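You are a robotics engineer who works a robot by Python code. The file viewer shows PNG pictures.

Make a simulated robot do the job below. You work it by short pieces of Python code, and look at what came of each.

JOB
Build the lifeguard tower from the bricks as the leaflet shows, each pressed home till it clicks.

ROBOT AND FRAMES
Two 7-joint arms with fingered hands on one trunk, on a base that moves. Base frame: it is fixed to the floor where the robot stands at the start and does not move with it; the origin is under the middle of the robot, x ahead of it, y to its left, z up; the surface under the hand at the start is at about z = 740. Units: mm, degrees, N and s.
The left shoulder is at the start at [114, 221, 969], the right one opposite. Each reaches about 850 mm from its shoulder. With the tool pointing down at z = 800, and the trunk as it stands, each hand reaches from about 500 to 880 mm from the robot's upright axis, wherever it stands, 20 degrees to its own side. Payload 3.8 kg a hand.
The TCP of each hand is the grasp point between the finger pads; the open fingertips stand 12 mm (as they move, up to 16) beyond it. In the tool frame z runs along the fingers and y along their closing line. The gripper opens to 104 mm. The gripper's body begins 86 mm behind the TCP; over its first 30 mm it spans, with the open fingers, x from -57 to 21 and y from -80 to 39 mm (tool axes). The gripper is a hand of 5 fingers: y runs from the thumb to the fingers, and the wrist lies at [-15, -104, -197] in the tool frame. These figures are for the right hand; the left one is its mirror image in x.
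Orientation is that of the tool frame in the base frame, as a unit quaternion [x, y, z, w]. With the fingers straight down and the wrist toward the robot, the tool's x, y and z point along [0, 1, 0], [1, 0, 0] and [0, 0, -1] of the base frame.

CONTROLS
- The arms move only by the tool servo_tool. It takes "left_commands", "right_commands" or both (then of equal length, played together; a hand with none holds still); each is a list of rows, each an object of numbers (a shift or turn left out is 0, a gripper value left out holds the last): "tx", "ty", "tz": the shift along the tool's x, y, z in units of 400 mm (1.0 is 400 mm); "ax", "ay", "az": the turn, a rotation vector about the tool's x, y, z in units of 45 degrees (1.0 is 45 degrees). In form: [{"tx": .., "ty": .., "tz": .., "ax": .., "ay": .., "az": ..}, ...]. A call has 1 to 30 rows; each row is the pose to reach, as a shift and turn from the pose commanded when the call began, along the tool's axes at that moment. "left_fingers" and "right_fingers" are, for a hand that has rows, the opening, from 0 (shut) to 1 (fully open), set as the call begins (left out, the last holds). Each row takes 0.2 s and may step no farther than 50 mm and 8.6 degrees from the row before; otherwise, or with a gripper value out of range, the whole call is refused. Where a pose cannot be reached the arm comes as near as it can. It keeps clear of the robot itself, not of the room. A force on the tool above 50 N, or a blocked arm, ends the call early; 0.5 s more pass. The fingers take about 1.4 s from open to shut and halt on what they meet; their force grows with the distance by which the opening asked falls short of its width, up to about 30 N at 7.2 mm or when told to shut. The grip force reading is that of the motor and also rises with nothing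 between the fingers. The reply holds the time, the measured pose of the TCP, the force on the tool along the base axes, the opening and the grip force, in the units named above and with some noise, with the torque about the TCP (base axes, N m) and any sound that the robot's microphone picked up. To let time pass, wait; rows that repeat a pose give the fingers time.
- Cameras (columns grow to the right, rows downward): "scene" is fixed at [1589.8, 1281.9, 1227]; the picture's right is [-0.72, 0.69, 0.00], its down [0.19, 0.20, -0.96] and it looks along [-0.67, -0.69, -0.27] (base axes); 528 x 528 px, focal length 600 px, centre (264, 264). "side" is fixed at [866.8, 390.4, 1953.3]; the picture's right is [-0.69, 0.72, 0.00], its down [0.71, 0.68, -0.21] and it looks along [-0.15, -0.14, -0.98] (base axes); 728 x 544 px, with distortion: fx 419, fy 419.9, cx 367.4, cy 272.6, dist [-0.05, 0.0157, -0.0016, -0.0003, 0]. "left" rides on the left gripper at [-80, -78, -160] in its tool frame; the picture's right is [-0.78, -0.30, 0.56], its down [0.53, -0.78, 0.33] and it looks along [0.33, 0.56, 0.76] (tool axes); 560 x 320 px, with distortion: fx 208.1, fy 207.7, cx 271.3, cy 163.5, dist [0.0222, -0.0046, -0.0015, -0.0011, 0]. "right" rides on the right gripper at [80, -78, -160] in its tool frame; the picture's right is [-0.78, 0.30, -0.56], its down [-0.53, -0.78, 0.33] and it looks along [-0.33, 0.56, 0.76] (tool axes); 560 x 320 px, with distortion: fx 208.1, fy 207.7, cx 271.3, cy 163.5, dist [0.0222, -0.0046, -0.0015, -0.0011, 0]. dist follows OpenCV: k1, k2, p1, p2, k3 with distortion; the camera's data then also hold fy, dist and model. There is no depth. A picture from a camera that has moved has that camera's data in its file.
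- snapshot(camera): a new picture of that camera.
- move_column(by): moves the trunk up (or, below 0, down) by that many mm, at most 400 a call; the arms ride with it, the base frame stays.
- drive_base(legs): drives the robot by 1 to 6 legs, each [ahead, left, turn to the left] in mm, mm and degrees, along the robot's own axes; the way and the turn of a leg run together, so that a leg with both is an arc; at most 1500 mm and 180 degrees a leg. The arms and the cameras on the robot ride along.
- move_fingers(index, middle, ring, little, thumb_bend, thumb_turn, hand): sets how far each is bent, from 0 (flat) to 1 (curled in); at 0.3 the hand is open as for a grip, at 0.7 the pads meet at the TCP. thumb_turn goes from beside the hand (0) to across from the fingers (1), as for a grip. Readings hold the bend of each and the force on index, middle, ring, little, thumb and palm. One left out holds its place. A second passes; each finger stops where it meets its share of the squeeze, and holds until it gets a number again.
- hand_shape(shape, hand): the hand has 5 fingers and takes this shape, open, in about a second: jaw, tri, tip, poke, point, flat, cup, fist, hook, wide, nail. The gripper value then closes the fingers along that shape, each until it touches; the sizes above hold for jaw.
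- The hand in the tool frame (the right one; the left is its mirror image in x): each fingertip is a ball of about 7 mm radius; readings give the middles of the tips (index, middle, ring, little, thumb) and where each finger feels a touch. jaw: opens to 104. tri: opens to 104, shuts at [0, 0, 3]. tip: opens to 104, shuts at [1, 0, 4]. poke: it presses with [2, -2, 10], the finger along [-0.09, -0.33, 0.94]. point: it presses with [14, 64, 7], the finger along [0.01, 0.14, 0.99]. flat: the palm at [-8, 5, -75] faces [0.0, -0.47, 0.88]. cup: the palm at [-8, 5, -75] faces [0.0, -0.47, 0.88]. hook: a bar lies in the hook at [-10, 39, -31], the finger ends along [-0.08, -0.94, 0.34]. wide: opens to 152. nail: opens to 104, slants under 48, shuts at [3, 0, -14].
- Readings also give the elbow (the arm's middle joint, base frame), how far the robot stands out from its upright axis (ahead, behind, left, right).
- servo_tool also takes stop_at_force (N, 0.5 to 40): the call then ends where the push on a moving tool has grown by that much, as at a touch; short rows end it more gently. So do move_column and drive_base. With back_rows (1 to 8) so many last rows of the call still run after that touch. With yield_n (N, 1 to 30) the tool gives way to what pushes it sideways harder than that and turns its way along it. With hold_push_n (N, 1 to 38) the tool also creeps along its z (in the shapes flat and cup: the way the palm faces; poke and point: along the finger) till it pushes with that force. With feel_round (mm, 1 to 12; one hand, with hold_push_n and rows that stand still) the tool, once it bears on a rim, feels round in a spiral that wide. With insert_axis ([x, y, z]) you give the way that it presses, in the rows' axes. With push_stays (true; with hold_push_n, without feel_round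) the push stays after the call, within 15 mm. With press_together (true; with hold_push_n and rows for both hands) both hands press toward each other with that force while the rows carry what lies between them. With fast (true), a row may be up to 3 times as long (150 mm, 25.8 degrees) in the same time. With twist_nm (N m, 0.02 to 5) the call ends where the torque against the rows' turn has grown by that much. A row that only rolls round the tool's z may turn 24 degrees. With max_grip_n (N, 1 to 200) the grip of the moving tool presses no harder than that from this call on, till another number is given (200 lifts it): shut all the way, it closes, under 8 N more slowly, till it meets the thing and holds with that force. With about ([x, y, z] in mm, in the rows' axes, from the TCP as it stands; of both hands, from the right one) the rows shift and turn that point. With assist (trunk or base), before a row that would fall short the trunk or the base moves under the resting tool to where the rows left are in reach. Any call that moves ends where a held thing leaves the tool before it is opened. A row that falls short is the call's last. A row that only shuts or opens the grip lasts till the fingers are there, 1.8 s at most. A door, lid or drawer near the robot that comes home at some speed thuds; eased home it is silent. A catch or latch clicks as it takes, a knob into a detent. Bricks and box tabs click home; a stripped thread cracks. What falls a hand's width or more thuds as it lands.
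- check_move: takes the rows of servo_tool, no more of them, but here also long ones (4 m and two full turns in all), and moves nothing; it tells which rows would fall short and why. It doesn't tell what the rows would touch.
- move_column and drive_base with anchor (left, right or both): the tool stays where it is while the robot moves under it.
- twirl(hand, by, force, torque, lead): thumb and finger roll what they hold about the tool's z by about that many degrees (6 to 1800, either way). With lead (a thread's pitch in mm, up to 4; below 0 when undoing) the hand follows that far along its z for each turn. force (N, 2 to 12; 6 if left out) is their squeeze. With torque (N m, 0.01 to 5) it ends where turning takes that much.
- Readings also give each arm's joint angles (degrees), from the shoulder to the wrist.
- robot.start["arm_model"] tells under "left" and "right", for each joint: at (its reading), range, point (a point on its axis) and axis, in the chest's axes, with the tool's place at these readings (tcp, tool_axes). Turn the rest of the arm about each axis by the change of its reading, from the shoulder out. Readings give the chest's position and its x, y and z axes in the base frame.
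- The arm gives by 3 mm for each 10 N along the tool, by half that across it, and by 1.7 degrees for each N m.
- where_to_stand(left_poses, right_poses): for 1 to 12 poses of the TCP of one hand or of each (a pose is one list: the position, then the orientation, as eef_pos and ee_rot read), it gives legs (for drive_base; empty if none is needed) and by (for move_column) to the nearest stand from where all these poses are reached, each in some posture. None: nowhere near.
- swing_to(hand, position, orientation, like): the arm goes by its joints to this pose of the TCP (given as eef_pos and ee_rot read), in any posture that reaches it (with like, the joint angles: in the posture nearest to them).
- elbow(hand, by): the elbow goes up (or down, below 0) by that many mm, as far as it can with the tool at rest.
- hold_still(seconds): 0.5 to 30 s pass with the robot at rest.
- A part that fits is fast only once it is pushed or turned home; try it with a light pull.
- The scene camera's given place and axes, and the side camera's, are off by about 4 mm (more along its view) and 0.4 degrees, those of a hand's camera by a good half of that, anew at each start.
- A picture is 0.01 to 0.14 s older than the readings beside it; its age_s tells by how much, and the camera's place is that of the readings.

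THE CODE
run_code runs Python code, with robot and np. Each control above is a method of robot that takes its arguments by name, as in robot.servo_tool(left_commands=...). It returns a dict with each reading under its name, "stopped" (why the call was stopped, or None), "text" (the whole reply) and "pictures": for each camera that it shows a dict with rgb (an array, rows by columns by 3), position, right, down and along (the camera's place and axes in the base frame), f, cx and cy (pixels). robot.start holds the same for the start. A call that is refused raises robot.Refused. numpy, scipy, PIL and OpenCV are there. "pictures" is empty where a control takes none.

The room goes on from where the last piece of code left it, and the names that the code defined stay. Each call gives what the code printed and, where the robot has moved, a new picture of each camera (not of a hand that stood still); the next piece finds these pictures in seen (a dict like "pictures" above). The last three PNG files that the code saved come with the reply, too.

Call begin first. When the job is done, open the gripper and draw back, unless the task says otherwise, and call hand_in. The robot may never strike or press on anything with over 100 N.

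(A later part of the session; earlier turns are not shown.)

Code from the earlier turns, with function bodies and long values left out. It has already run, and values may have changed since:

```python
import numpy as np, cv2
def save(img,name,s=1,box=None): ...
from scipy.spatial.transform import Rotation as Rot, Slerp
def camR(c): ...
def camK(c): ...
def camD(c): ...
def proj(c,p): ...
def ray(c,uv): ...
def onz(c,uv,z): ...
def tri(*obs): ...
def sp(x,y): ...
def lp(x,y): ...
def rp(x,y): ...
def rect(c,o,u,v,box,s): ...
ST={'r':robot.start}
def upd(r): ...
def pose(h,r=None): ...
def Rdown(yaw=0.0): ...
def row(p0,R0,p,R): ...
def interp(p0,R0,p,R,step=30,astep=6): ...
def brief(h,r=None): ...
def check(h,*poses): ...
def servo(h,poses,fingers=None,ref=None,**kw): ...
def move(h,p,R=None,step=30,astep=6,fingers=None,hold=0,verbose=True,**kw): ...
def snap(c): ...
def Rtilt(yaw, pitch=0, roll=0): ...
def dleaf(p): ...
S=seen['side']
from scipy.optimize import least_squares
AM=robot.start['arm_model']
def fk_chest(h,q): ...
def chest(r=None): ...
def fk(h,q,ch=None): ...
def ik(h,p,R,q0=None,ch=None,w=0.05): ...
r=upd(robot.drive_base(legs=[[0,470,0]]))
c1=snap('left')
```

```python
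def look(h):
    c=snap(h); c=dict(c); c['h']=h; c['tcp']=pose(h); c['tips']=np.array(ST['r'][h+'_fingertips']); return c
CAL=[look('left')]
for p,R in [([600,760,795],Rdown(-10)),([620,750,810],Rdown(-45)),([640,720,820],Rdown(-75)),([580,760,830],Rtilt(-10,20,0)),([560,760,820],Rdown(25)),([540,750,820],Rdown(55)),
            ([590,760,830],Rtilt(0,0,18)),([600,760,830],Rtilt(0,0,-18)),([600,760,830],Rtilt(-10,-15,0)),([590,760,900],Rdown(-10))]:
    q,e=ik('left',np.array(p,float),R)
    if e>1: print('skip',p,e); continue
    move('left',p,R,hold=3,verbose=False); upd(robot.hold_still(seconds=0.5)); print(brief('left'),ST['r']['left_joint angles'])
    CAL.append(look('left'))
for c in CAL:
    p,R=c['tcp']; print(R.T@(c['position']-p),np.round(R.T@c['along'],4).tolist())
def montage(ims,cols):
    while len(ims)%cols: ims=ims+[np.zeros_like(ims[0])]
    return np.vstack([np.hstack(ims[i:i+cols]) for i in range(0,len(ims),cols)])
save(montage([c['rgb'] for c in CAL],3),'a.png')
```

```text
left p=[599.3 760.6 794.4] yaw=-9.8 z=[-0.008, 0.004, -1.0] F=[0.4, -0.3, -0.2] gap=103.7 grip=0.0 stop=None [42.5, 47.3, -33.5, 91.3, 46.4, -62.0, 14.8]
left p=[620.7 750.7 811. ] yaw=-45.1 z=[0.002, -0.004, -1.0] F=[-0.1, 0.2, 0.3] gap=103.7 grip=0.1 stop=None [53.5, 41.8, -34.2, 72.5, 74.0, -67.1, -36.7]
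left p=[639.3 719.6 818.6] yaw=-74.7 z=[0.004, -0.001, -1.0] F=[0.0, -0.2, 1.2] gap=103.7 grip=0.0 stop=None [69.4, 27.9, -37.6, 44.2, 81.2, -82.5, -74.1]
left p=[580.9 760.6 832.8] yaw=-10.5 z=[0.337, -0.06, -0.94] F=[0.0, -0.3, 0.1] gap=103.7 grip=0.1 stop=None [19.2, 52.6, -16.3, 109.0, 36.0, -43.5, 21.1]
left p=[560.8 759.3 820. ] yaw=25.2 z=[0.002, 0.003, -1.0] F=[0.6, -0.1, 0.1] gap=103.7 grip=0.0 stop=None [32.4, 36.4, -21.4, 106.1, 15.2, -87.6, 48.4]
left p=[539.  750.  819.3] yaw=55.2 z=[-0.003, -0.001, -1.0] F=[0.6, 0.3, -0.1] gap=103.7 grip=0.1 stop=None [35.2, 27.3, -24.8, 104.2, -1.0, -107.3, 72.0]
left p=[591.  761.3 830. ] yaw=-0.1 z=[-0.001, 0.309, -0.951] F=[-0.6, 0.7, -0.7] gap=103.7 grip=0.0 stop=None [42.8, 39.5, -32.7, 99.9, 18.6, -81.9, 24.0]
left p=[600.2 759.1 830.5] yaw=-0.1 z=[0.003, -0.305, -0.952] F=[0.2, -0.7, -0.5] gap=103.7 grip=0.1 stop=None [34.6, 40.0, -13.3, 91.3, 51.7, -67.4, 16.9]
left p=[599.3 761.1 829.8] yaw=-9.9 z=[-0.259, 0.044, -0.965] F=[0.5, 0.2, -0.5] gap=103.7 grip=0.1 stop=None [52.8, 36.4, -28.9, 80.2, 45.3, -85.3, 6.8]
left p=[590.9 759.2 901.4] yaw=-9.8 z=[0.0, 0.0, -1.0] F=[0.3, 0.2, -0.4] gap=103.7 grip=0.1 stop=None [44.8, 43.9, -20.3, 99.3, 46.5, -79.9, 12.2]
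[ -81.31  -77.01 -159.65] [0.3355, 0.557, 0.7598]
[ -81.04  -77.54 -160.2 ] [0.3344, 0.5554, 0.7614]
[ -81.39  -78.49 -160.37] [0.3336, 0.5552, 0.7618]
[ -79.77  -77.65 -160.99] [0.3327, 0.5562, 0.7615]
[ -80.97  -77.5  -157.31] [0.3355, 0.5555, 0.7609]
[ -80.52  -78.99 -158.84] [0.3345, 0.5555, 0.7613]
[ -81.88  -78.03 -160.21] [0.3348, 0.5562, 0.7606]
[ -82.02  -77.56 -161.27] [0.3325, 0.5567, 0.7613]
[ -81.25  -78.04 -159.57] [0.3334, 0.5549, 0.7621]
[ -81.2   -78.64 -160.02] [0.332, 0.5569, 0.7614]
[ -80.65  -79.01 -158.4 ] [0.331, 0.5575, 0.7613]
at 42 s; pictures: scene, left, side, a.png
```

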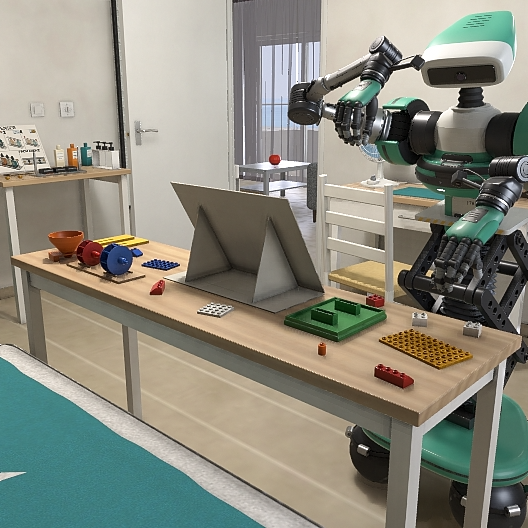

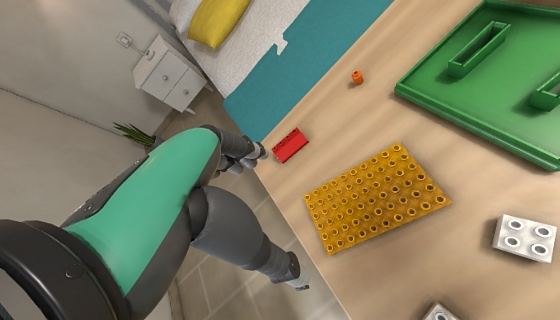

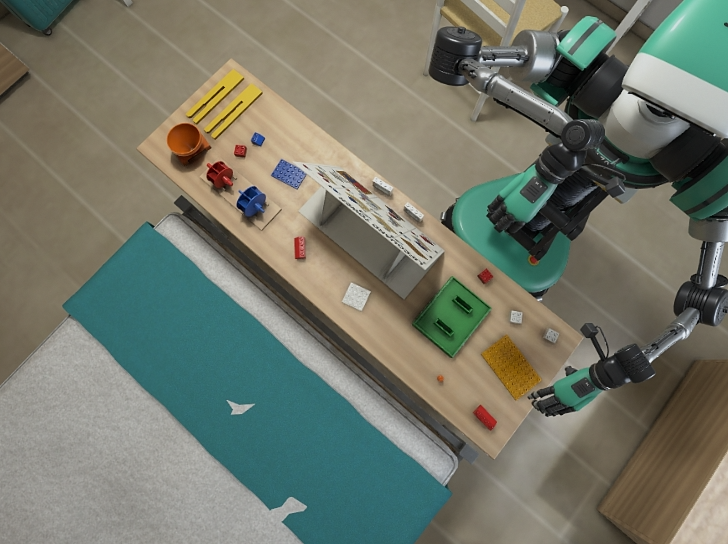

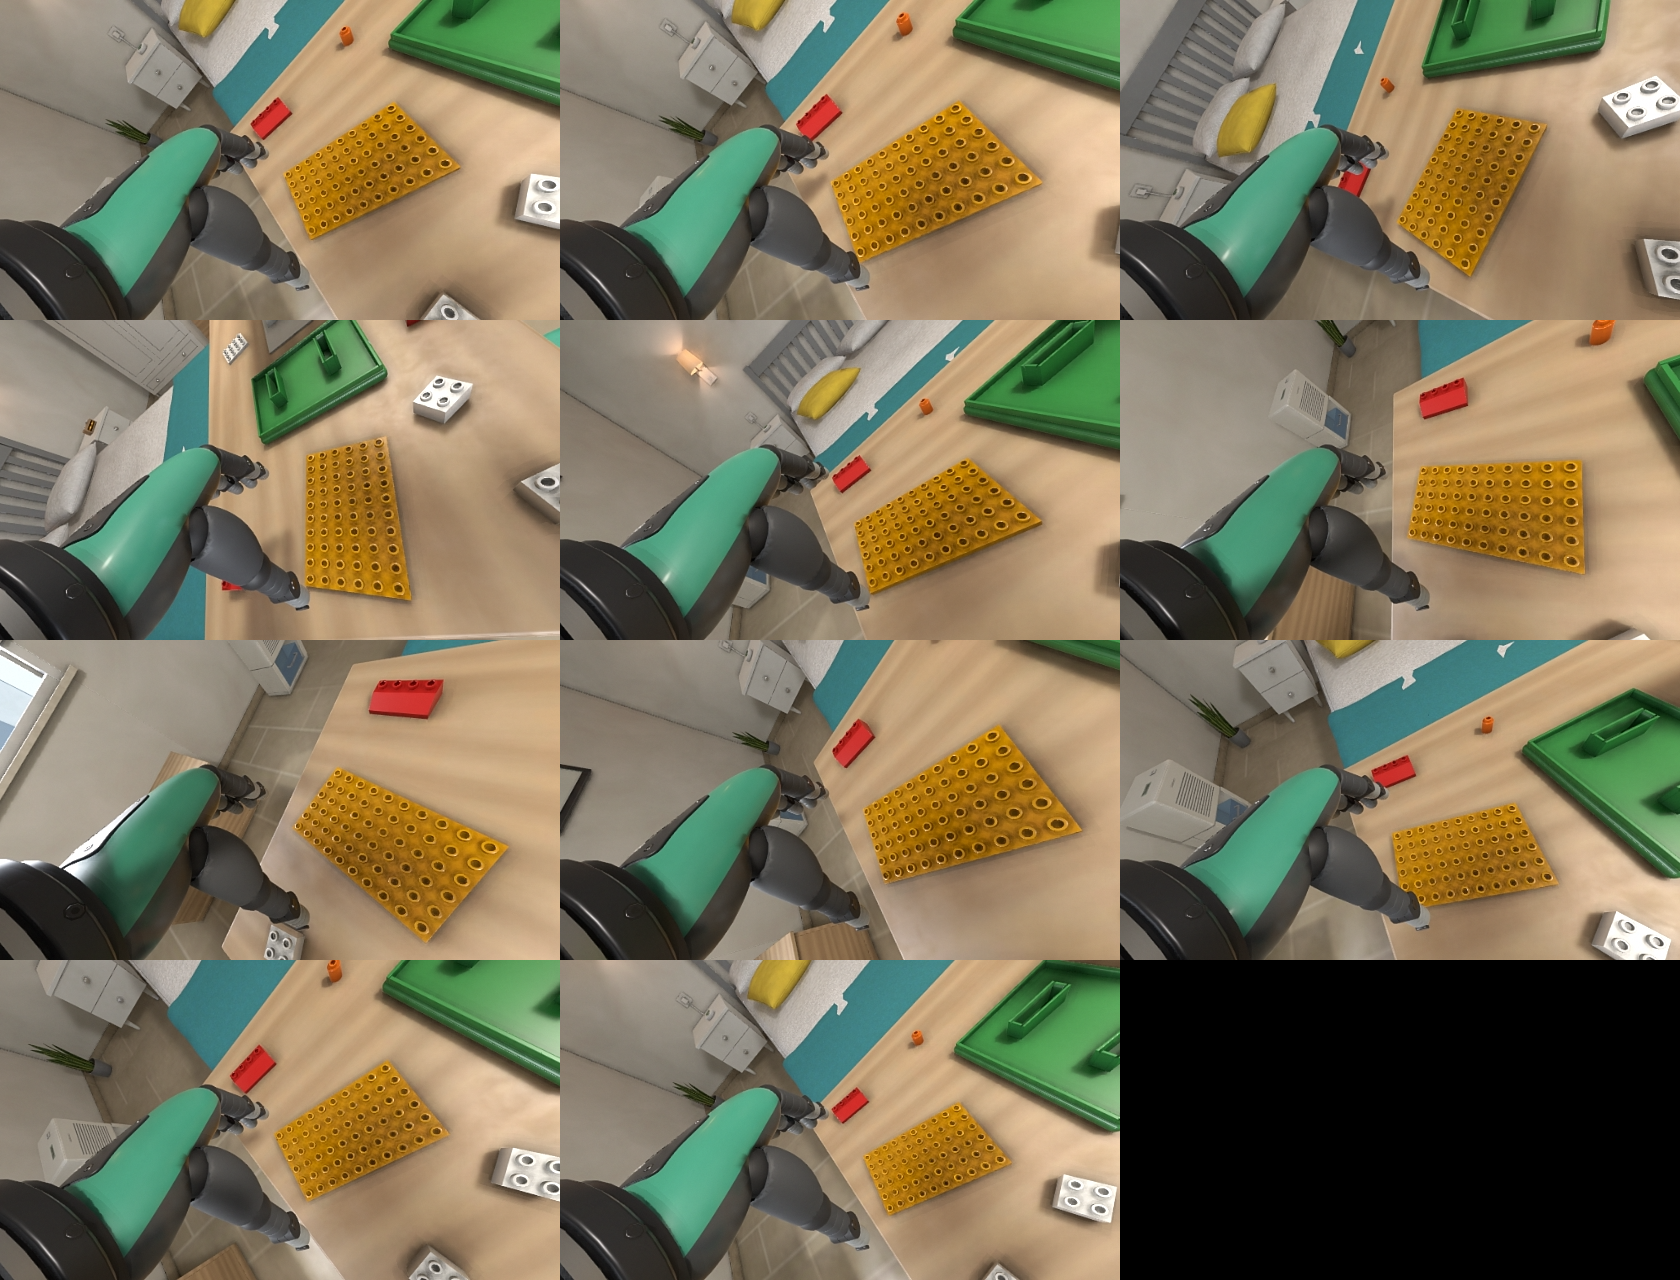

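```python
for i in range(4):
    c=snap('left'); upd(robot.hold_still(seconds=0.5)); print(c['position'],np.round(c['along'],4).tolist(),pose('left')[0])
def top(c,cx,cy,z,w=60,h=60,s=6):
    # picture: up = +x, left = +y
    return rect(c,np.array([cx,cy,z],float),np.array([0,-1.,0]),np.array([-1.,0,0]),(-w,-h,w,h),s)
save(montage([top(c,596,696,748,100,70,4) for c in [CAL[i] for i in (1,3,6,8)]],2),'a.png')
```

```text
[ 499.3  693.2 1059.8] [0.6058, 0.2311, -0.7613] [590.9 759.2 901.4]
[ 499.3  693.2 1059.7] [0.6057, 0.231, -0.7614] [590.9 759.2 901.4]
[ 499.3  693.2 1059.7] [0.6058, 0.231, -0.7614] [590.9 759.2 901.4]
[ 499.3  693.2 1059.7] [0.6058, 0.2311, -0.7614] [590.9 759.2 901.4]
at 44 s; pictures: scene, side, a.png
```

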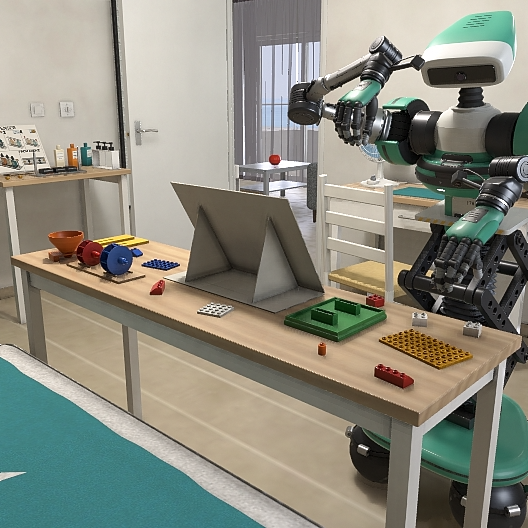

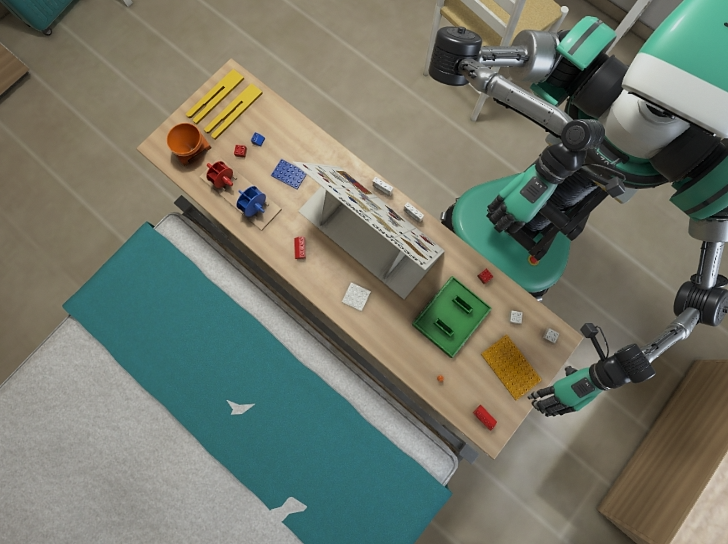

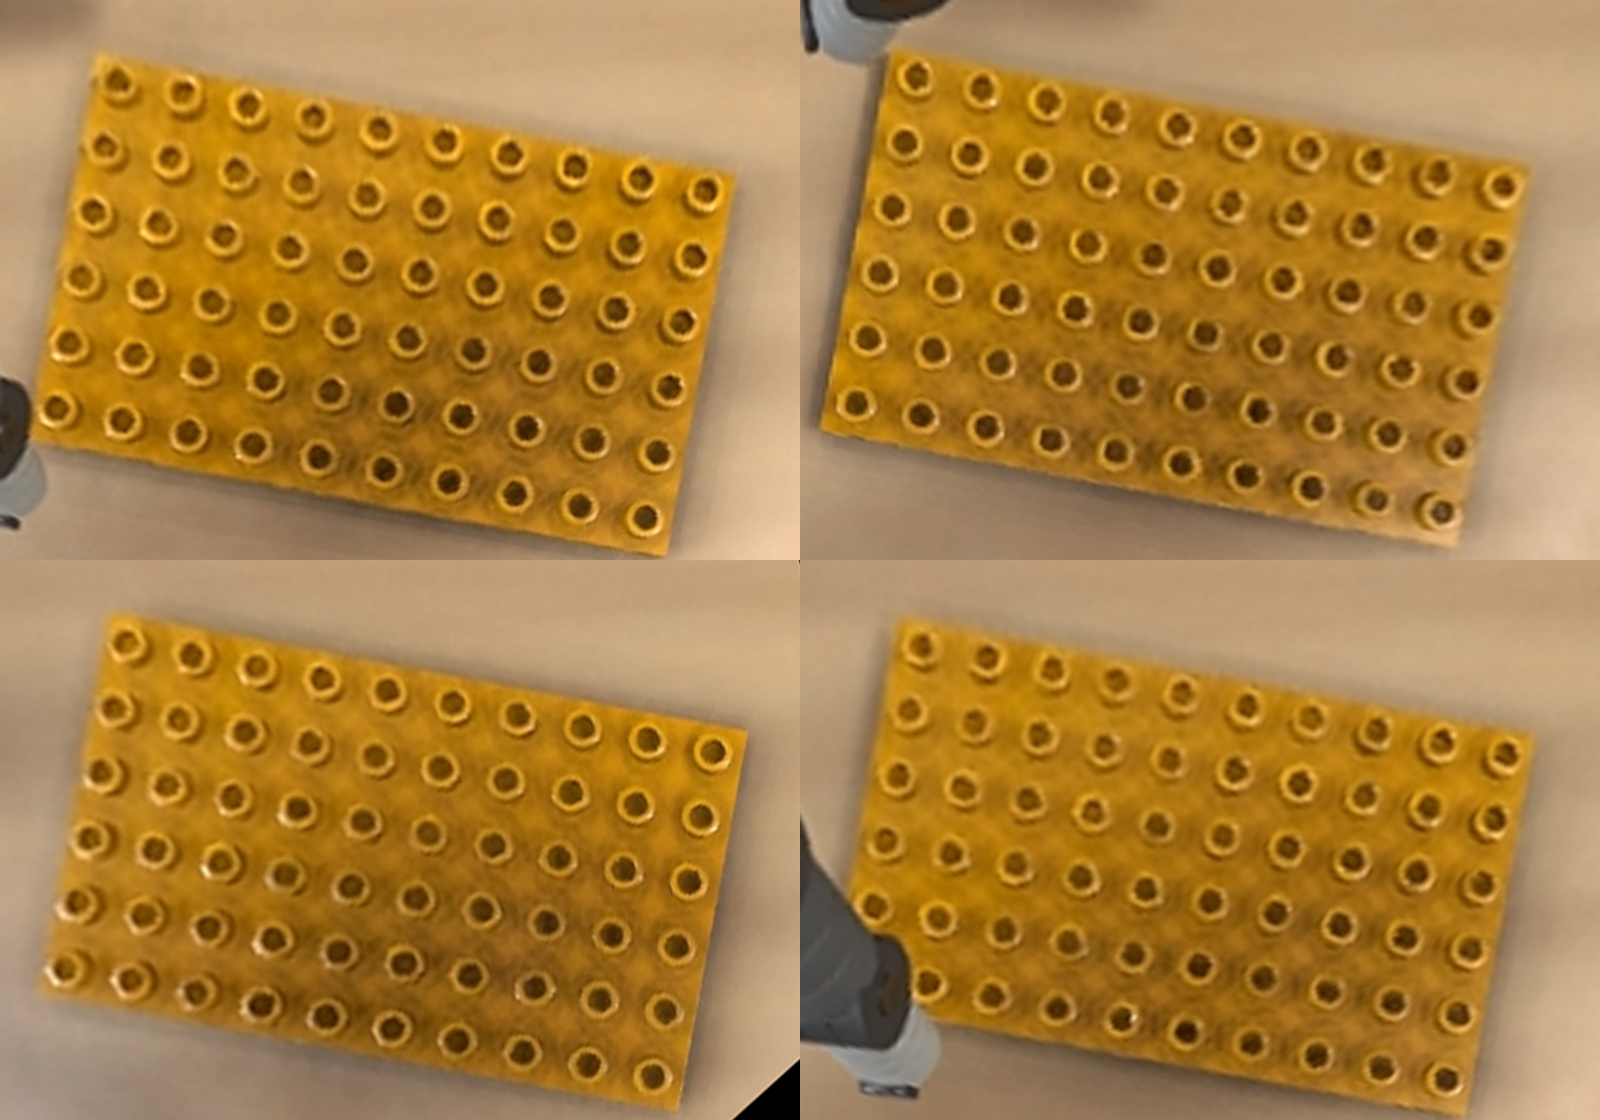

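```python
def ring_kernel(s,ri=3.0,ro=4.7):
    n=int(np.ceil((ro+1)*s)); Y,X=np.mgrid[-n:n+1,-n:n+1]/s; r=np.hypot(X,Y)
    sg=lambda x:1/(1+np.exp(-x/0.25))
    hole=sg(ri-0.3-r); ring=sg(r-ri-0.2)*sg(ro-0.1-r)
    return (ring/ring.sum()-hole/hole.sum()).astype(np.float32)
def find_stud(c,p,Rm=np.eye(3),search=4,s=6,ri=3.0,ro=4.7):
    w=search+ro+2
    im=rect(c,p,Rm[:,0],Rm[:,1],(-w,-w,w+1e-6,w+1e-6),s).astype(np.float32)
    g=np.log(im.max(2)+10)
    sc=cv2.filter2D(g,-1,ring_kernel(s,ri,ro))
    xs=np.arange(-w,w+1e-6,1/s); X,Y=np.meshgrid(xs,xs)
    m=np.where(np.hypot(X,Y)<=search,sc,-9); i,j=np.unravel_index(m.argmax(),m.shape)
    def sub(a,b,c_): 
        d=a-2*b+c_; return 0 if d>=0 else np.clip(.5*(a-c_)/d,-1,1)
    dx=xs[j]+sub(sc[i,j-1],sc[i,j],sc[i,j+1])/s; dy=xs[i]+sub(sc[i-1,j],sc[i,j],sc[i+1,j])/s
    q=p+Rm[:,0]*dx+Rm[:,1]*dy
    return proj(c,q),float(sc[i,j]),np.array([dx,dy])
def Rz(a): return Rot.from_euler('z',a,degrees=True).as_matrix()
def grid(nx,ny,pitch=16.):
    return np.array([[(i-(nx-1)/2)*pitch,(j-(ny-1)/2)*pitch,0] for i in range(nx) for j in range(ny)])
def corr(c,m):
    R=camR(c); d=dict(c); d['position']=c['position']+R.T@m[:3]
    R2=Rot.from_rotvec(np.radians(m[3:6])).as_matrix()@R
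    d['right'],d['down'],d['along']=R2; return d
# initial guess from view 1
a=np.array([596-(80/4-70),696-(118/4-100)]); b=np.array([596-(517/4-70),696-(647/4-100)])
x=np.r_[np.zeros(6),(a+b)/2,748,-100.9,16.55]
def studs_w(x): return grid(10,6,x[10])@Rz(x[9]).T+x[6:9]
for it,srch in enumerate([6,3,2]):
    O=[]
    for k,c in enumerate(CAL):
        cc=corr(c,x[:6])
        for n,p in enumerate(studs_w(x)):
            uv,sc,d=find_stud(cc,p,search=srch)
            if sc>0.15: O.append((k,n,*uv))
    O=np.array(O)
    def res(x):
        W=studs_w(x); out=[]
        for k,c in enumerate(CAL):
            o=O[O[:,0]==k]; out.append(proj(corr(c,x[:6]),W[o[:,1].astype(int)])-o[:,2:])
        return np.concatenate(out).ravel()
    s=least_squares(res,x,loss='soft_l1',f_scale=.3); x=s.x
    print(len(O),x,np.median(abs(s.fun)),s.fun.std())
e=s.fun.reshape(-1,2)
for k in range(len(CAL)): print(k,(O[:,0]==k).sum(),np.median(e[O[:,0]==k],0),e[O[:,0]==k].std(0))
print(np.sqrt(np.diag(np.linalg.inv(s.jac.T@s.jac)))*.2)
xcal=x.copy()
```

```text
659 [  -1.34   -0.33    6.15   -0.4    -0.64   -0.25  591.94  700.02  751.79 -101.08   16.02] 0.16680222299117986 0.482414412565254
659 [  -1.31   -0.3     6.11   -0.4    -0.64   -0.25  591.96  700.02  751.78 -101.09   16.03] 0.16616025593623363 0.4820768405738046
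659 [  -1.31   -0.3     6.11   -0.4    -0.64   -0.25  591.95  700.02  751.78 -101.09   16.03] 0.16648416245975284 0.48211723069818
0 60 [0.32 1.22] [0.26 0.14]
1 60 [ 0.12 -0.01] [0.1  0.08]
2 60 [-0.45 -0.4 ] [0.15 0.17]
3 60 [-0.02  0.12] [0.08 0.1 ]
4 60 [ 0.44 -0.14] [0.34 0.2 ]
5 60 [ 0.11 -1.06] [0.09 0.25]
6 60 [-0.09 -0.04] [0.14 0.1 ]
7 60 [-0.12  0.9 ] [0.14 0.19]
8 59 [-0.06  0.48] [0.12 0.12]
9 60 [ 0.   -0.16] [0.07 0.1 ]
10 60 [-0.03 -0.17] [0.11 0.11]
[0.12 0.11 0.26 0.03 0.02 0.04 0.02 0.02 0.11 0.04 0.02]
at 44 s; pictures: none, as the robot has not moved
```

```python
def pnp(c,G,uv,x0):
    def f(y): return (proj(c,G@Rot.from_rotvec(np.radians(y[3:6])).as_matrix().T@Rz(x0[3]).T+y[:3])-uv).ravel()
    s=least_squares(f,np.r_[x0[:3],0,0,0],loss='soft_l1',f_scale=.3); return s.x,s.fun.std()
G=grid(10,6)
for k,c in enumerate(CAL):
    o=O[O[:,0]==k]
    y,e=pnp(corr(c,xcal[:6]),G[o[:,1].astype(int)],o[:,2:],xcal[6:10]); y0,e0=pnp(c,G[o[:,1].astype(int)],o[:,2:],xcal[6:10])
    p,R=c['tcp']
    print(k,y,round(e,2),'| raw',y0,'| tcp diff',c['position']-R@np.array([-81,-78,-159.7])-p)
```

```text
0 [593.23 699.34 751.84   0.5   -0.16   0.07] 0.07 | raw [589.6  700.11 755.94   0.61   0.32   0.7 ] | tcp diff [ 0.92 -0.48 -0.05]
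1 [591.91 700.14 752.05   0.17  -0.24  -0.05] 0.07 | raw [588.09 700.36 756.2    0.27   0.24   0.57] | tcp diff [ 0.45 -0.12  0.5 ]
2 [591.24 700.41 752.1    0.34  -0.25  -0.1 ] 0.08 | raw [588.41 703.05 756.28   0.7    0.08   0.53] | tcp diff [-0.62  0.08  0.67]
3 [591.86 699.97 751.89   0.13  -0.22  -0.09] 0.08 | raw [590.66 703.67 756.09   0.61  -0.11   0.54] | tcp diff [ 1.27 -0.01  1.3 ]
4 [592.72 700.39 750.89   0.29   0.02  -0.01] 0.07 | raw [587.78 701.08 753.47   0.4    0.26   0.74] | tcp diff [ 1.28 -0.2  -2.08]
5 [590.7  700.18 752.18   0.3   -0.    -0.07] 0.07 | raw [587.42 698.39 756.25   0.11   0.45   0.56] | tcp diff [-1.1   0.02 -0.86]
6 [591.84 699.74 752.53   0.21  -0.04  -0.01] 0.07 | raw [590.06 696.52 756.55  -0.18   0.26   0.62] | tcp diff [ 0.71 -0.53  0.51]
7 [592.34 699.2  752.58   0.04  -0.15  -0.02] 0.08 | raw [588.76 697.69 756.25   0.25   0.37   0.55] | tcp diff [ 0.44 -1.45  1.17]
8 [592.27 699.75 752.17   0.72  -0.25  -0.01] 0.1 | raw [588.21 700.96 756.34   0.54   0.21   0.62] | tcp diff [-0.04 -0.28 -0.05]
9 [591.73 700.17 752.36   0.29  -0.35  -0.05] 0.07 | raw [589.24 700.71 757.38   0.39   0.28   0.43] | tcp diff [-0.56 -0.1   0.48]
10 [591.68 700.15 751.98   0.73  -0.13  -0.04] 0.09 | raw [588.16 701.34 756.14   0.84   0.35   0.59] | tcp diff [-0.93  0.52 -1.3 ]
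at 44 s; pictures: none, as the robot has not moved
```

```python
def pert(c,d):
    # small rigid error of the hand about its TCP
    e=dict(c); R=Rot.from_rotvec(np.radians(d[3:])).as_matrix(); t=c['tcp'][0]
    e['position']=R@(c['position']-t)+t+d[:3]
    for k in('right','down','along'): e[k]=R@c[k]
    return e
for usef in (0,1):
    def res2(z):
        x=z[:11]; W=grid(10,6,16.0)@Rz(x[9]).T+x[6:9]; out=[]
        D=z[11:].reshape(-1,6)
        for k,c in enumerate(CAL):
            o=O[O[:,0]==k]; cc=pert(corr(c,x[:6]),D[k])
            if usef: cc['f']=c['f']*(1+x[10]/100); cc['fy']=c['fy']*(1+x[10]/100)
            out.append((proj(cc,W[o[:,1].astype(int)])-o[:,2:]).ravel()/.15)
        wv=np.ones((len(CAL),1)); wv[0]=.2
        out.append((wv*D/np.array([.5,.5,.5,.2,.2,.2])).ravel()); out.append([x[10]/3])
        return np.concatenate(out)
    s=least_squares(res2,np.r_[xcal[:10],0,np.zeros(6*len(CAL))]); print(s.x[:11],np.sqrt(np.diag(np.linalg.inv(s.jac.T@s.jac)))[:11])
    if not usef: xc2=s.x[:11].copy(); print(s.x[11:].reshape(-1,6))
MC={'left':xc2[:6]}
Cc=[corr(c,MC['left']) for c in CAL]
save(CAL[4]['rgb'],'a.png',8,(280,130,490,285))
save(montage([top(Cc[i],480,613,764,35,35,7) for i in (2,3,8,10)]+[top(Cc[i],450,722,764,35,35,7) for i in (2,6)],3),'b.png')
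```

```text
[  -0.84   -2.2     6.31    0.13   -0.49   -0.05  591.93  700.06  751.98 -100.65   -0.  ] [0.66 0.6  0.67 0.2  0.13 0.26 0.3  0.3  0.84 0.34 3.  ]
[[-1.13  0.53  0.46  0.04  0.22 -0.13]
 [-0.37  0.03  0.1   0.05 -0.09 -0.01]
 [ 0.59 -0.21 -0.07 -0.    0.14  0.04]
 [ 0.15  0.32  0.05 -0.05  0.12  0.03]
 [-0.78 -0.2   1.02 -0.02  0.03 -0.08]
 [ 0.88 -0.25 -0.11  0.02 -0.06  0.01]
 [-0.22 -0.04 -0.35  0.18 -0.03 -0.05]
 [-0.83  0.85 -0.43  0.02 -0.04 -0.09]
 [-0.03  0.13 -0.12  0.16  0.17  0.05]
 [-0.03 -0.31 -0.11  0.03  0.    0.05]
 [ 0.68 -0.33  0.01 -0.03  0.1  -0.03]]
[  -0.85   -2.28    6.82    0.13   -0.47   -0.09  591.93  700.07  752.07 -100.68   -0.33] [0.66 0.6  0.68 0.2  0.13 0.26 0.3  0.3  0.84 0.34 0.07]
at 44 s; pictures: a.png, b.png
```

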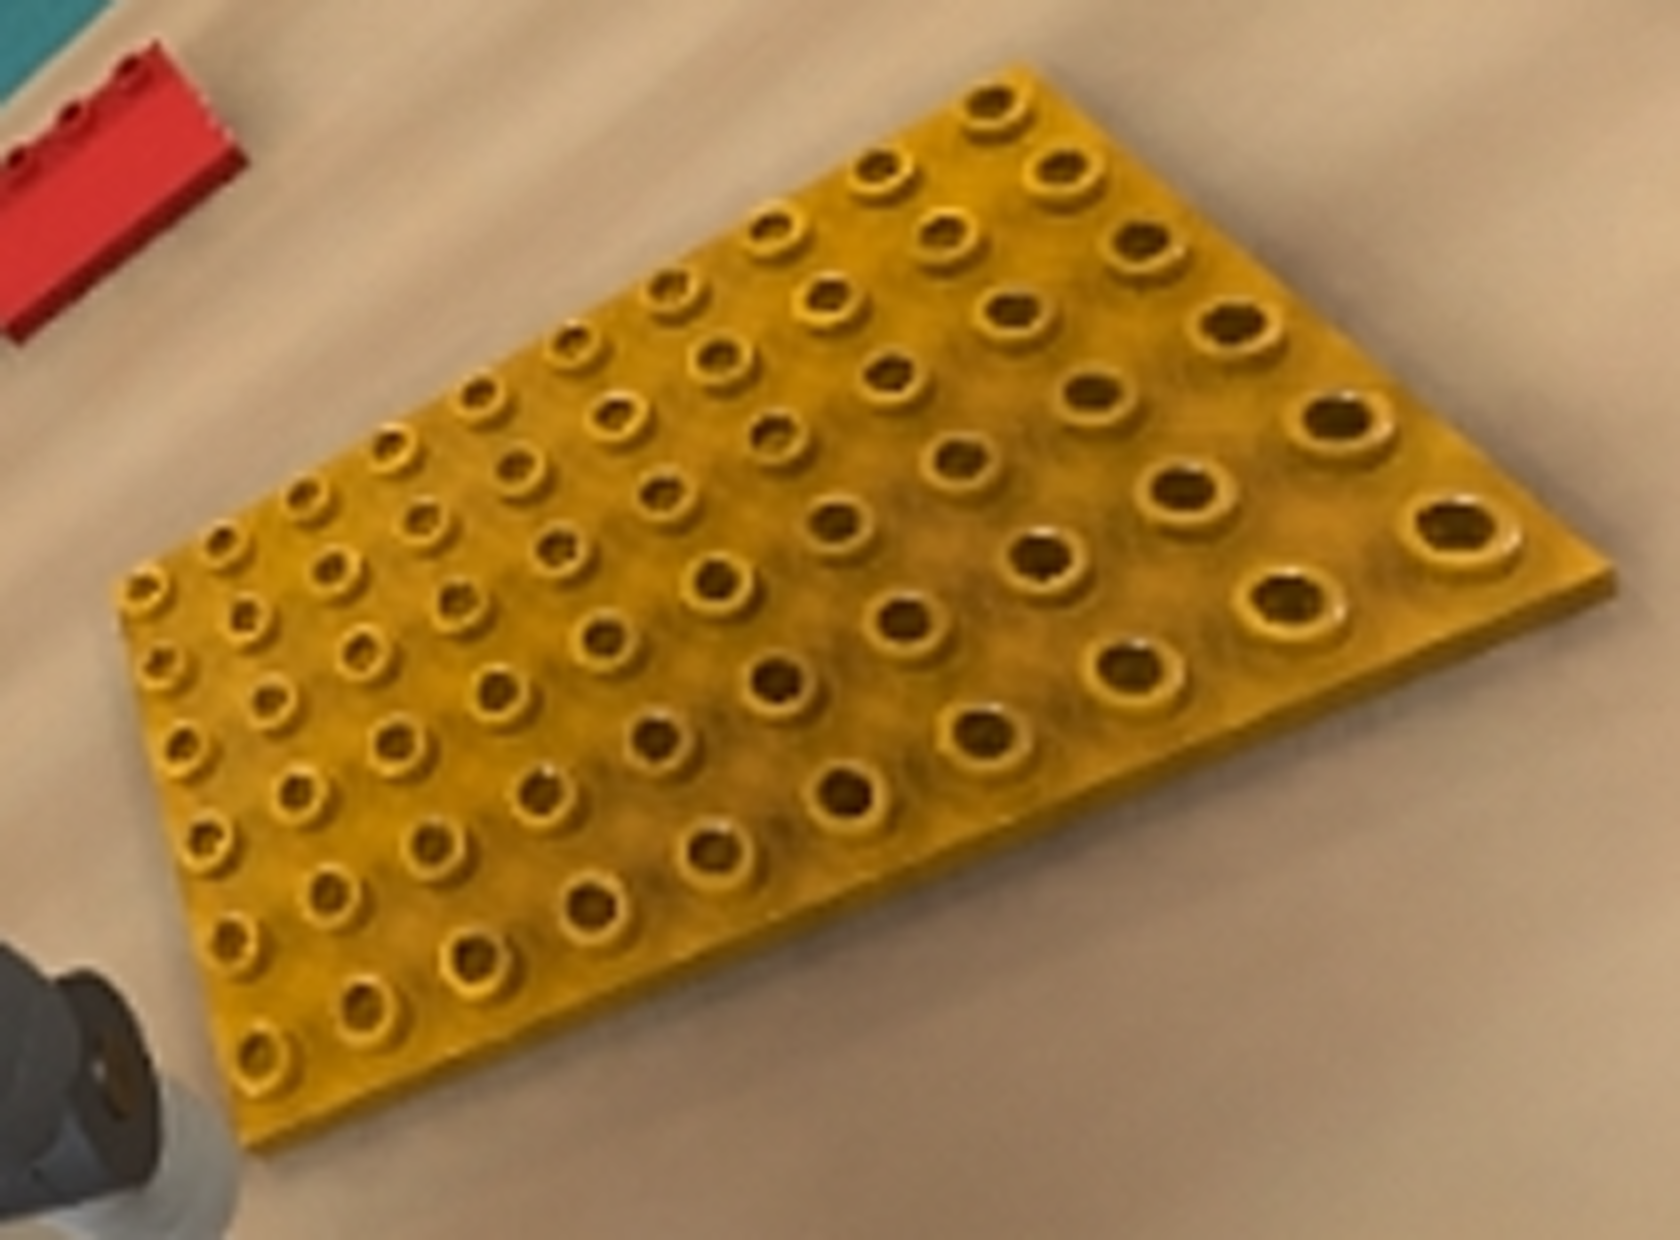

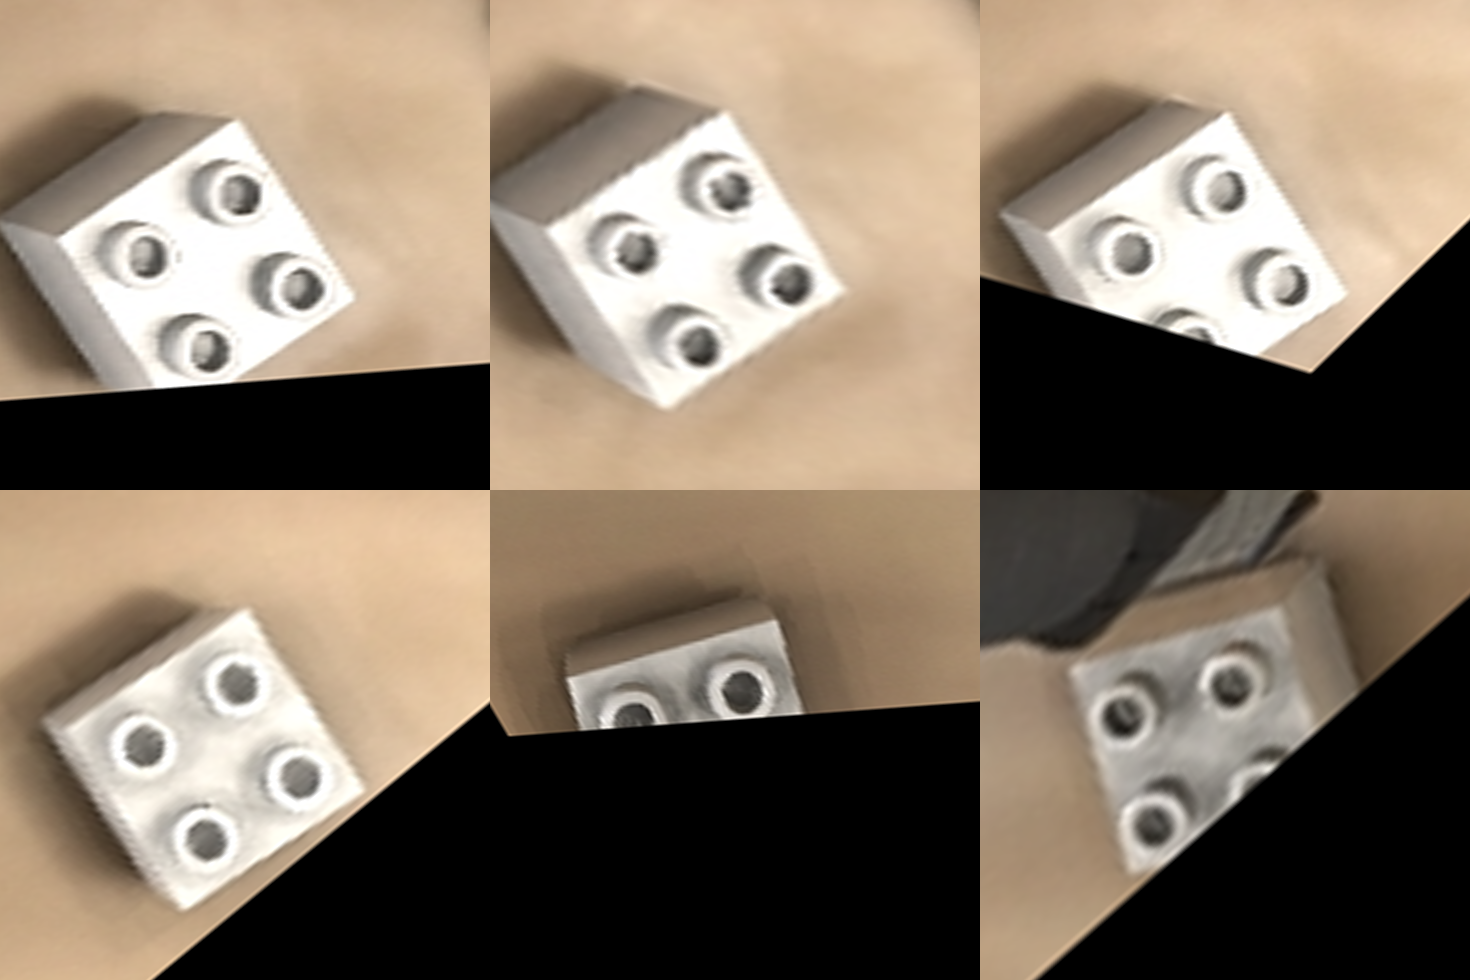

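```python
NOM={}
def set_nom(h,cs):
    t=np.mean([c['tcp'][1].T@(c['position']-c['tcp'][0]) for c in cs],0)
    Rm=Rot.from_matrix([c['tcp'][1].T@camR(c).T for c in cs]).mean().as_matrix(); NOM[h]=(t,Rm)
set_nom('left',CAL); print(NOM)
def fuse(c):
    t,Rm=NOM[c['h']]; R1=camR(c).T@Rm.T; p1=c['position']-R1@t
    R=Rot.from_matrix([R1,c['tcp'][1]]).mean().as_matrix(); p=(p1+c['tcp'][0])/2
    d=dict(c); d['tcp']=(p,R); d['position']=p+R@t; d['right'],d['down'],d['along']=(R@Rm).T; return d
CF=[fuse(c) for c in CAL]
def res2(z):
    x=z[:10]; W=grid(10,6,16.0)@Rz(x[9]).T+x[6:9]; out=[]; D=z[10:].reshape(-1,6)
    for k,c in enumerate(CF):
        o=O[O[:,0]==k]; cc=pert(corr(c,x[:6]),D[k]); out.append((proj(cc,W[o[:,1].astype(int)])-o[:,2:]).ravel()/.15)
    out.append((D/np.array([.35,.35,.35,.08,.08,.08])).ravel()); return np.concatenate(out)
s=least_squares(res2,np.r_[xcal[:10],np.zeros(6*len(CAL))]); print(s.x[:10],np.sqrt(np.diag(np.linalg.inv(s.jac.T@s.jac)))[:10]); D=s.x[10:].reshape(-1,6); print(D)
MC['left']=s.x[:6].copy(); BP=s.x[6:10].copy()
Cc=[pert(corr(c,MC['left']),D[k]) for k,c in enumerate(CF)]
# view of the near long side of the plate, as a vertical plane
Rb=Rz(BP[3]); print(Rb)
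ims=[]
for k in (4,1,0):
    o=np.r_[BP[:2],752]+Rb@np.array([0,-47.9,0])
    im=rect(Cc[k],o,Rb[:,0],np.array([0,0,-1.]),(-85,-4,85,16),9); im[36::45,::6]=(0,0,255); ims.append(im)
    pr=im[:,300:1200].astype(float).mean(1); g=np.linalg.norm(np.gradient(pr,axis=0),axis=1)
    im2=rect(Cc[k],o,Rb[:,0],np.array([0,0,-1.]),(-60,-4,60,16),5).astype(float).mean(1); print(k,np.round(np.linalg.norm(np.gradient(im2,axis=0),axis=1)).astype(int)[25:85])
save(np.vstack(ims),'a.png')
```

```text
{'left': (array([ -81.09,  -78.04, -159.71]), array([[-0.78,  0.54,  0.33],
       [-0.3 , -0.78,  0.56],
       [ 0.56,  0.33,  0.76]]))}
[  -0.79   -2.04    6.1     0.23   -0.43    0.08  591.76  700.31  752.02 -100.46] [0.44 0.38 0.46 0.12 0.08 0.15 0.21 0.21 0.59 0.19]
[[-0.57  0.39  0.38  0.01  0.07 -0.02]
 [-0.06  0.12  0.26  0.03 -0.04  0.02]
 [ 0.09 -0.2   0.15 -0.    0.08  0.03]
 [ 0.44  0.16  0.65 -0.02  0.04 -0.03]
 [-0.09 -0.13  0.15  0.02  0.    0.01]
 [ 0.41  0.08 -0.53  0.04  0.01 -0.01]
 [ 0.13  0.3  -0.12  0.12 -0.02 -0.02]
 [-0.4   0.14 -0.   -0.02 -0.01 -0.07]
 [-0.12  0.12 -0.28  0.06  0.06  0.09]
 [-0.15 -0.48 -0.07 -0.03  0.01  0.02]
 [ 0.31 -0.5  -0.59 -0.04  0.04 -0.04]]
[[-0.18  0.98  0.  ]
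 [-0.98 -0.18 -0.  ]
 [-0.    0.    1.  ]]
4 [1 1 2 2 1 1 1 1 2 2 3 4 5 5 6 6 6 6 5 5 4 3 3 2 2 2 1 1 1 2 2 2 2 2 2 2 2 2 2 2 2 2 2 2 2 2 2 2 2 2 2 2 2 2 2 2 2 2 1 1]
1 [1 1 1 1 1 1 1 1 1 1 1 1 1 1 1 1 1 1 1 1 1 1 1 1 1 1 1 1 1 1 1 1 1 1 1 1 1 1 1 1 1 1 1 1 1 1 1 1 1 1 1 1 1 1 1 1 1 1 1 1]
0 [1 1 1 1 1 1 2 2 2 2 2 2 2 2 2 2 2 2 2 2 2 2 2 2 2 2 1 1 1 1 1 1 1 1 1 1 1 1 1 1 1 1 1 1 1 1 1 1 1 1 1 1 1 1 1 1 1 1 1 1]
at 44 s; pictures: a.png
```

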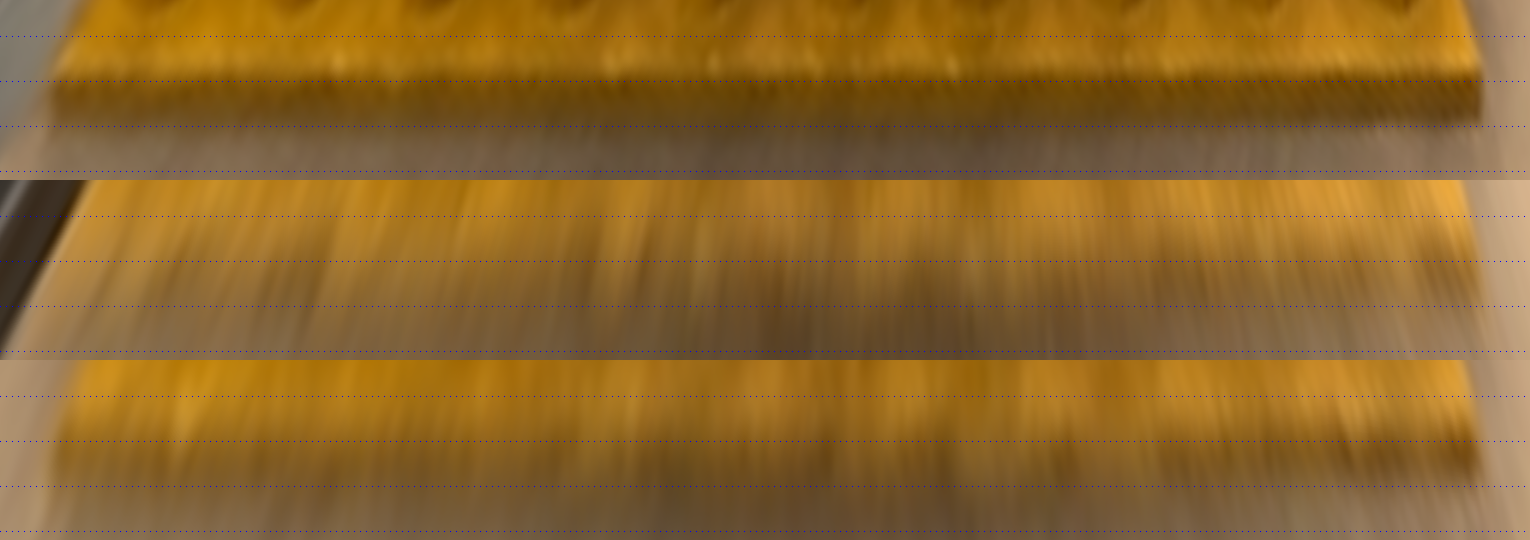

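```python
def fingers(h,v,n=1,**kw):
    return upd(robot.servo_tool(**{h+'_commands':[dict(tx=0.)]*n,h+'_fingers':float(v)},**kw))
def shape(h,s): return upd(robot.hand_shape(shape=s,hand=h))
ims=[]; SH={}
for sname in('tri','tip','nail'):
    r=shape('left',sname)
    for v in (0.75,0.615,0.45,0.31,0.155):
        r=fingers('left',v,2); SH[sname,v]=r['left_fingertips']; print(sname,v,r['left_finger_gap'],r['left_fingertips'])
        if v in(0.615,0.31,0.155):
            c=corr(fuse(look('left')),MC['left']); im=cv2.resize(c['rgb'][110:290,170:350],None,fx=3,fy=3,interpolation=cv2.INTER_CUBIC)
            p,R=c['tcp']
            for t in c['tips']:
                uv=(proj(c,p+R@t)-[170,110]+.5)*3-.5; cv2.circle(im,tuple(np.round(uv).astype(int).tolist()),22,(255,0,0),1)
            ims.append(im)
save(montage(ims,3),'a.png')
```

```text
tri 0.75 78.9 [[-7.8, 45.8, 4.5], [8.4, 46.2, 3.3], [24.6, -7.6, -55.3], [36.0, -8.1, -62.1], [0.0, -47.6, 3.3]]
tri 0.615 64.8 [[-9.4, 39.9, 4.4], [8.4, 38.5, 4.3], [24.6, -7.6, -55.3], [36.9, -7.9, -61.4], [0.4, -39.7, 3.5]]
tri 0.45 46.4 [[-8.5, 29.9, 3.7], [9.3, 30.8, 3.9], [25.1, -6.5, -56.2], [36.5, -8.2, -62.5], [0.3, -30.5, 3.5]]
tri 0.31 30.4 [[-8.3, 23.0, 3.2], [9.2, 23.1, 3.7], [25.1, -6.5, -56.2], [36.5, -8.2, -62.5], [0.5, -24.4, 3.2]]
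tri 0.155 14.0 [[-9.8, 15.3, 4.0], [8.8, 14.2, 3.3], [25.1, -6.4, -54.4], [37.6, -7.7, -62.6], [0.0, -13.8, 2.9]]
tip 0.75 78.8 [[-0.4, 45.6, 3.7], [9.5, -4.4, -47.1], [25.4, -6.9, -56.4], [36.1, -8.2, -62.4], [-0.5, -46.7, 3.8]]
tip 0.615 64.3 [[0.2, 38.9, 4.4], [9.5, -4.4, -47.1], [24.4, -7.1, -54.8], [36.3, -8.0, -60.8], [0.0, -40.2, 4.2]]
tip 0.45 45.0 [[0.1, 29.9, 3.9], [9.5, -4.4, -47.1], [24.4, -7.1, -54.8], [36.0, -8.1, -61.6], [-0.1, -30.5, 2.4]]
tip 0.31 31.2 [[0.3, 22.7, 3.9], [9.5, -4.4, -47.1], [25.3, -6.6, -56.4], [37.0, -8.4, -62.2], [-0.2, -23.9, 2.8]]
tip 0.155 16.4 [[-1.6, 15.5, 3.6], [9.5, -4.4, -47.1], [24.5, -7.3, -54.9], [36.3, -8.9, -62.0], [-1.1, -14.5, 2.6]]
nail 0.75 78.6 [[0.1, 45.9, 4.3], [9.5, -4.4, -47.1], [24.5, -7.3, -54.9], [36.5, -7.8, -60.5], [0.5, -46.7, 2.8]]
nail 0.615 63.6 [[-1.4, 35.8, -2.3], [8.9, -4.6, -48.2], [24.5, -7.3, -54.9], [36.4, -7.1, -62.5], [1.0, -37.1, -1.8]]
nail 0.45 44.9 [[-0.7, 29.9, -13.9], [8.8, -4.9, -47.4], [24.6, -7.2, -55.8], [36.4, -7.1, -62.5], [-1.2, -30.7, -14.7]]
nail 0.31 30.4 [[-2.3, 21.1, -13.7], [8.8, -4.9, -47.4], [24.6, -7.2, -55.8], [37.5, -8.1, -61.8], [-2.0, -22.9, -14.3]]
nail 0.155 15.6 [[-3.3, 15.5, -13.4], [8.8, -4.9, -47.4], [25.2, -6.9, -55.6], [35.7, -7.7, -62.4], [-1.8, -15.8, -15.2]]
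at 70 s; pictures: scene, left, side, a.png
```

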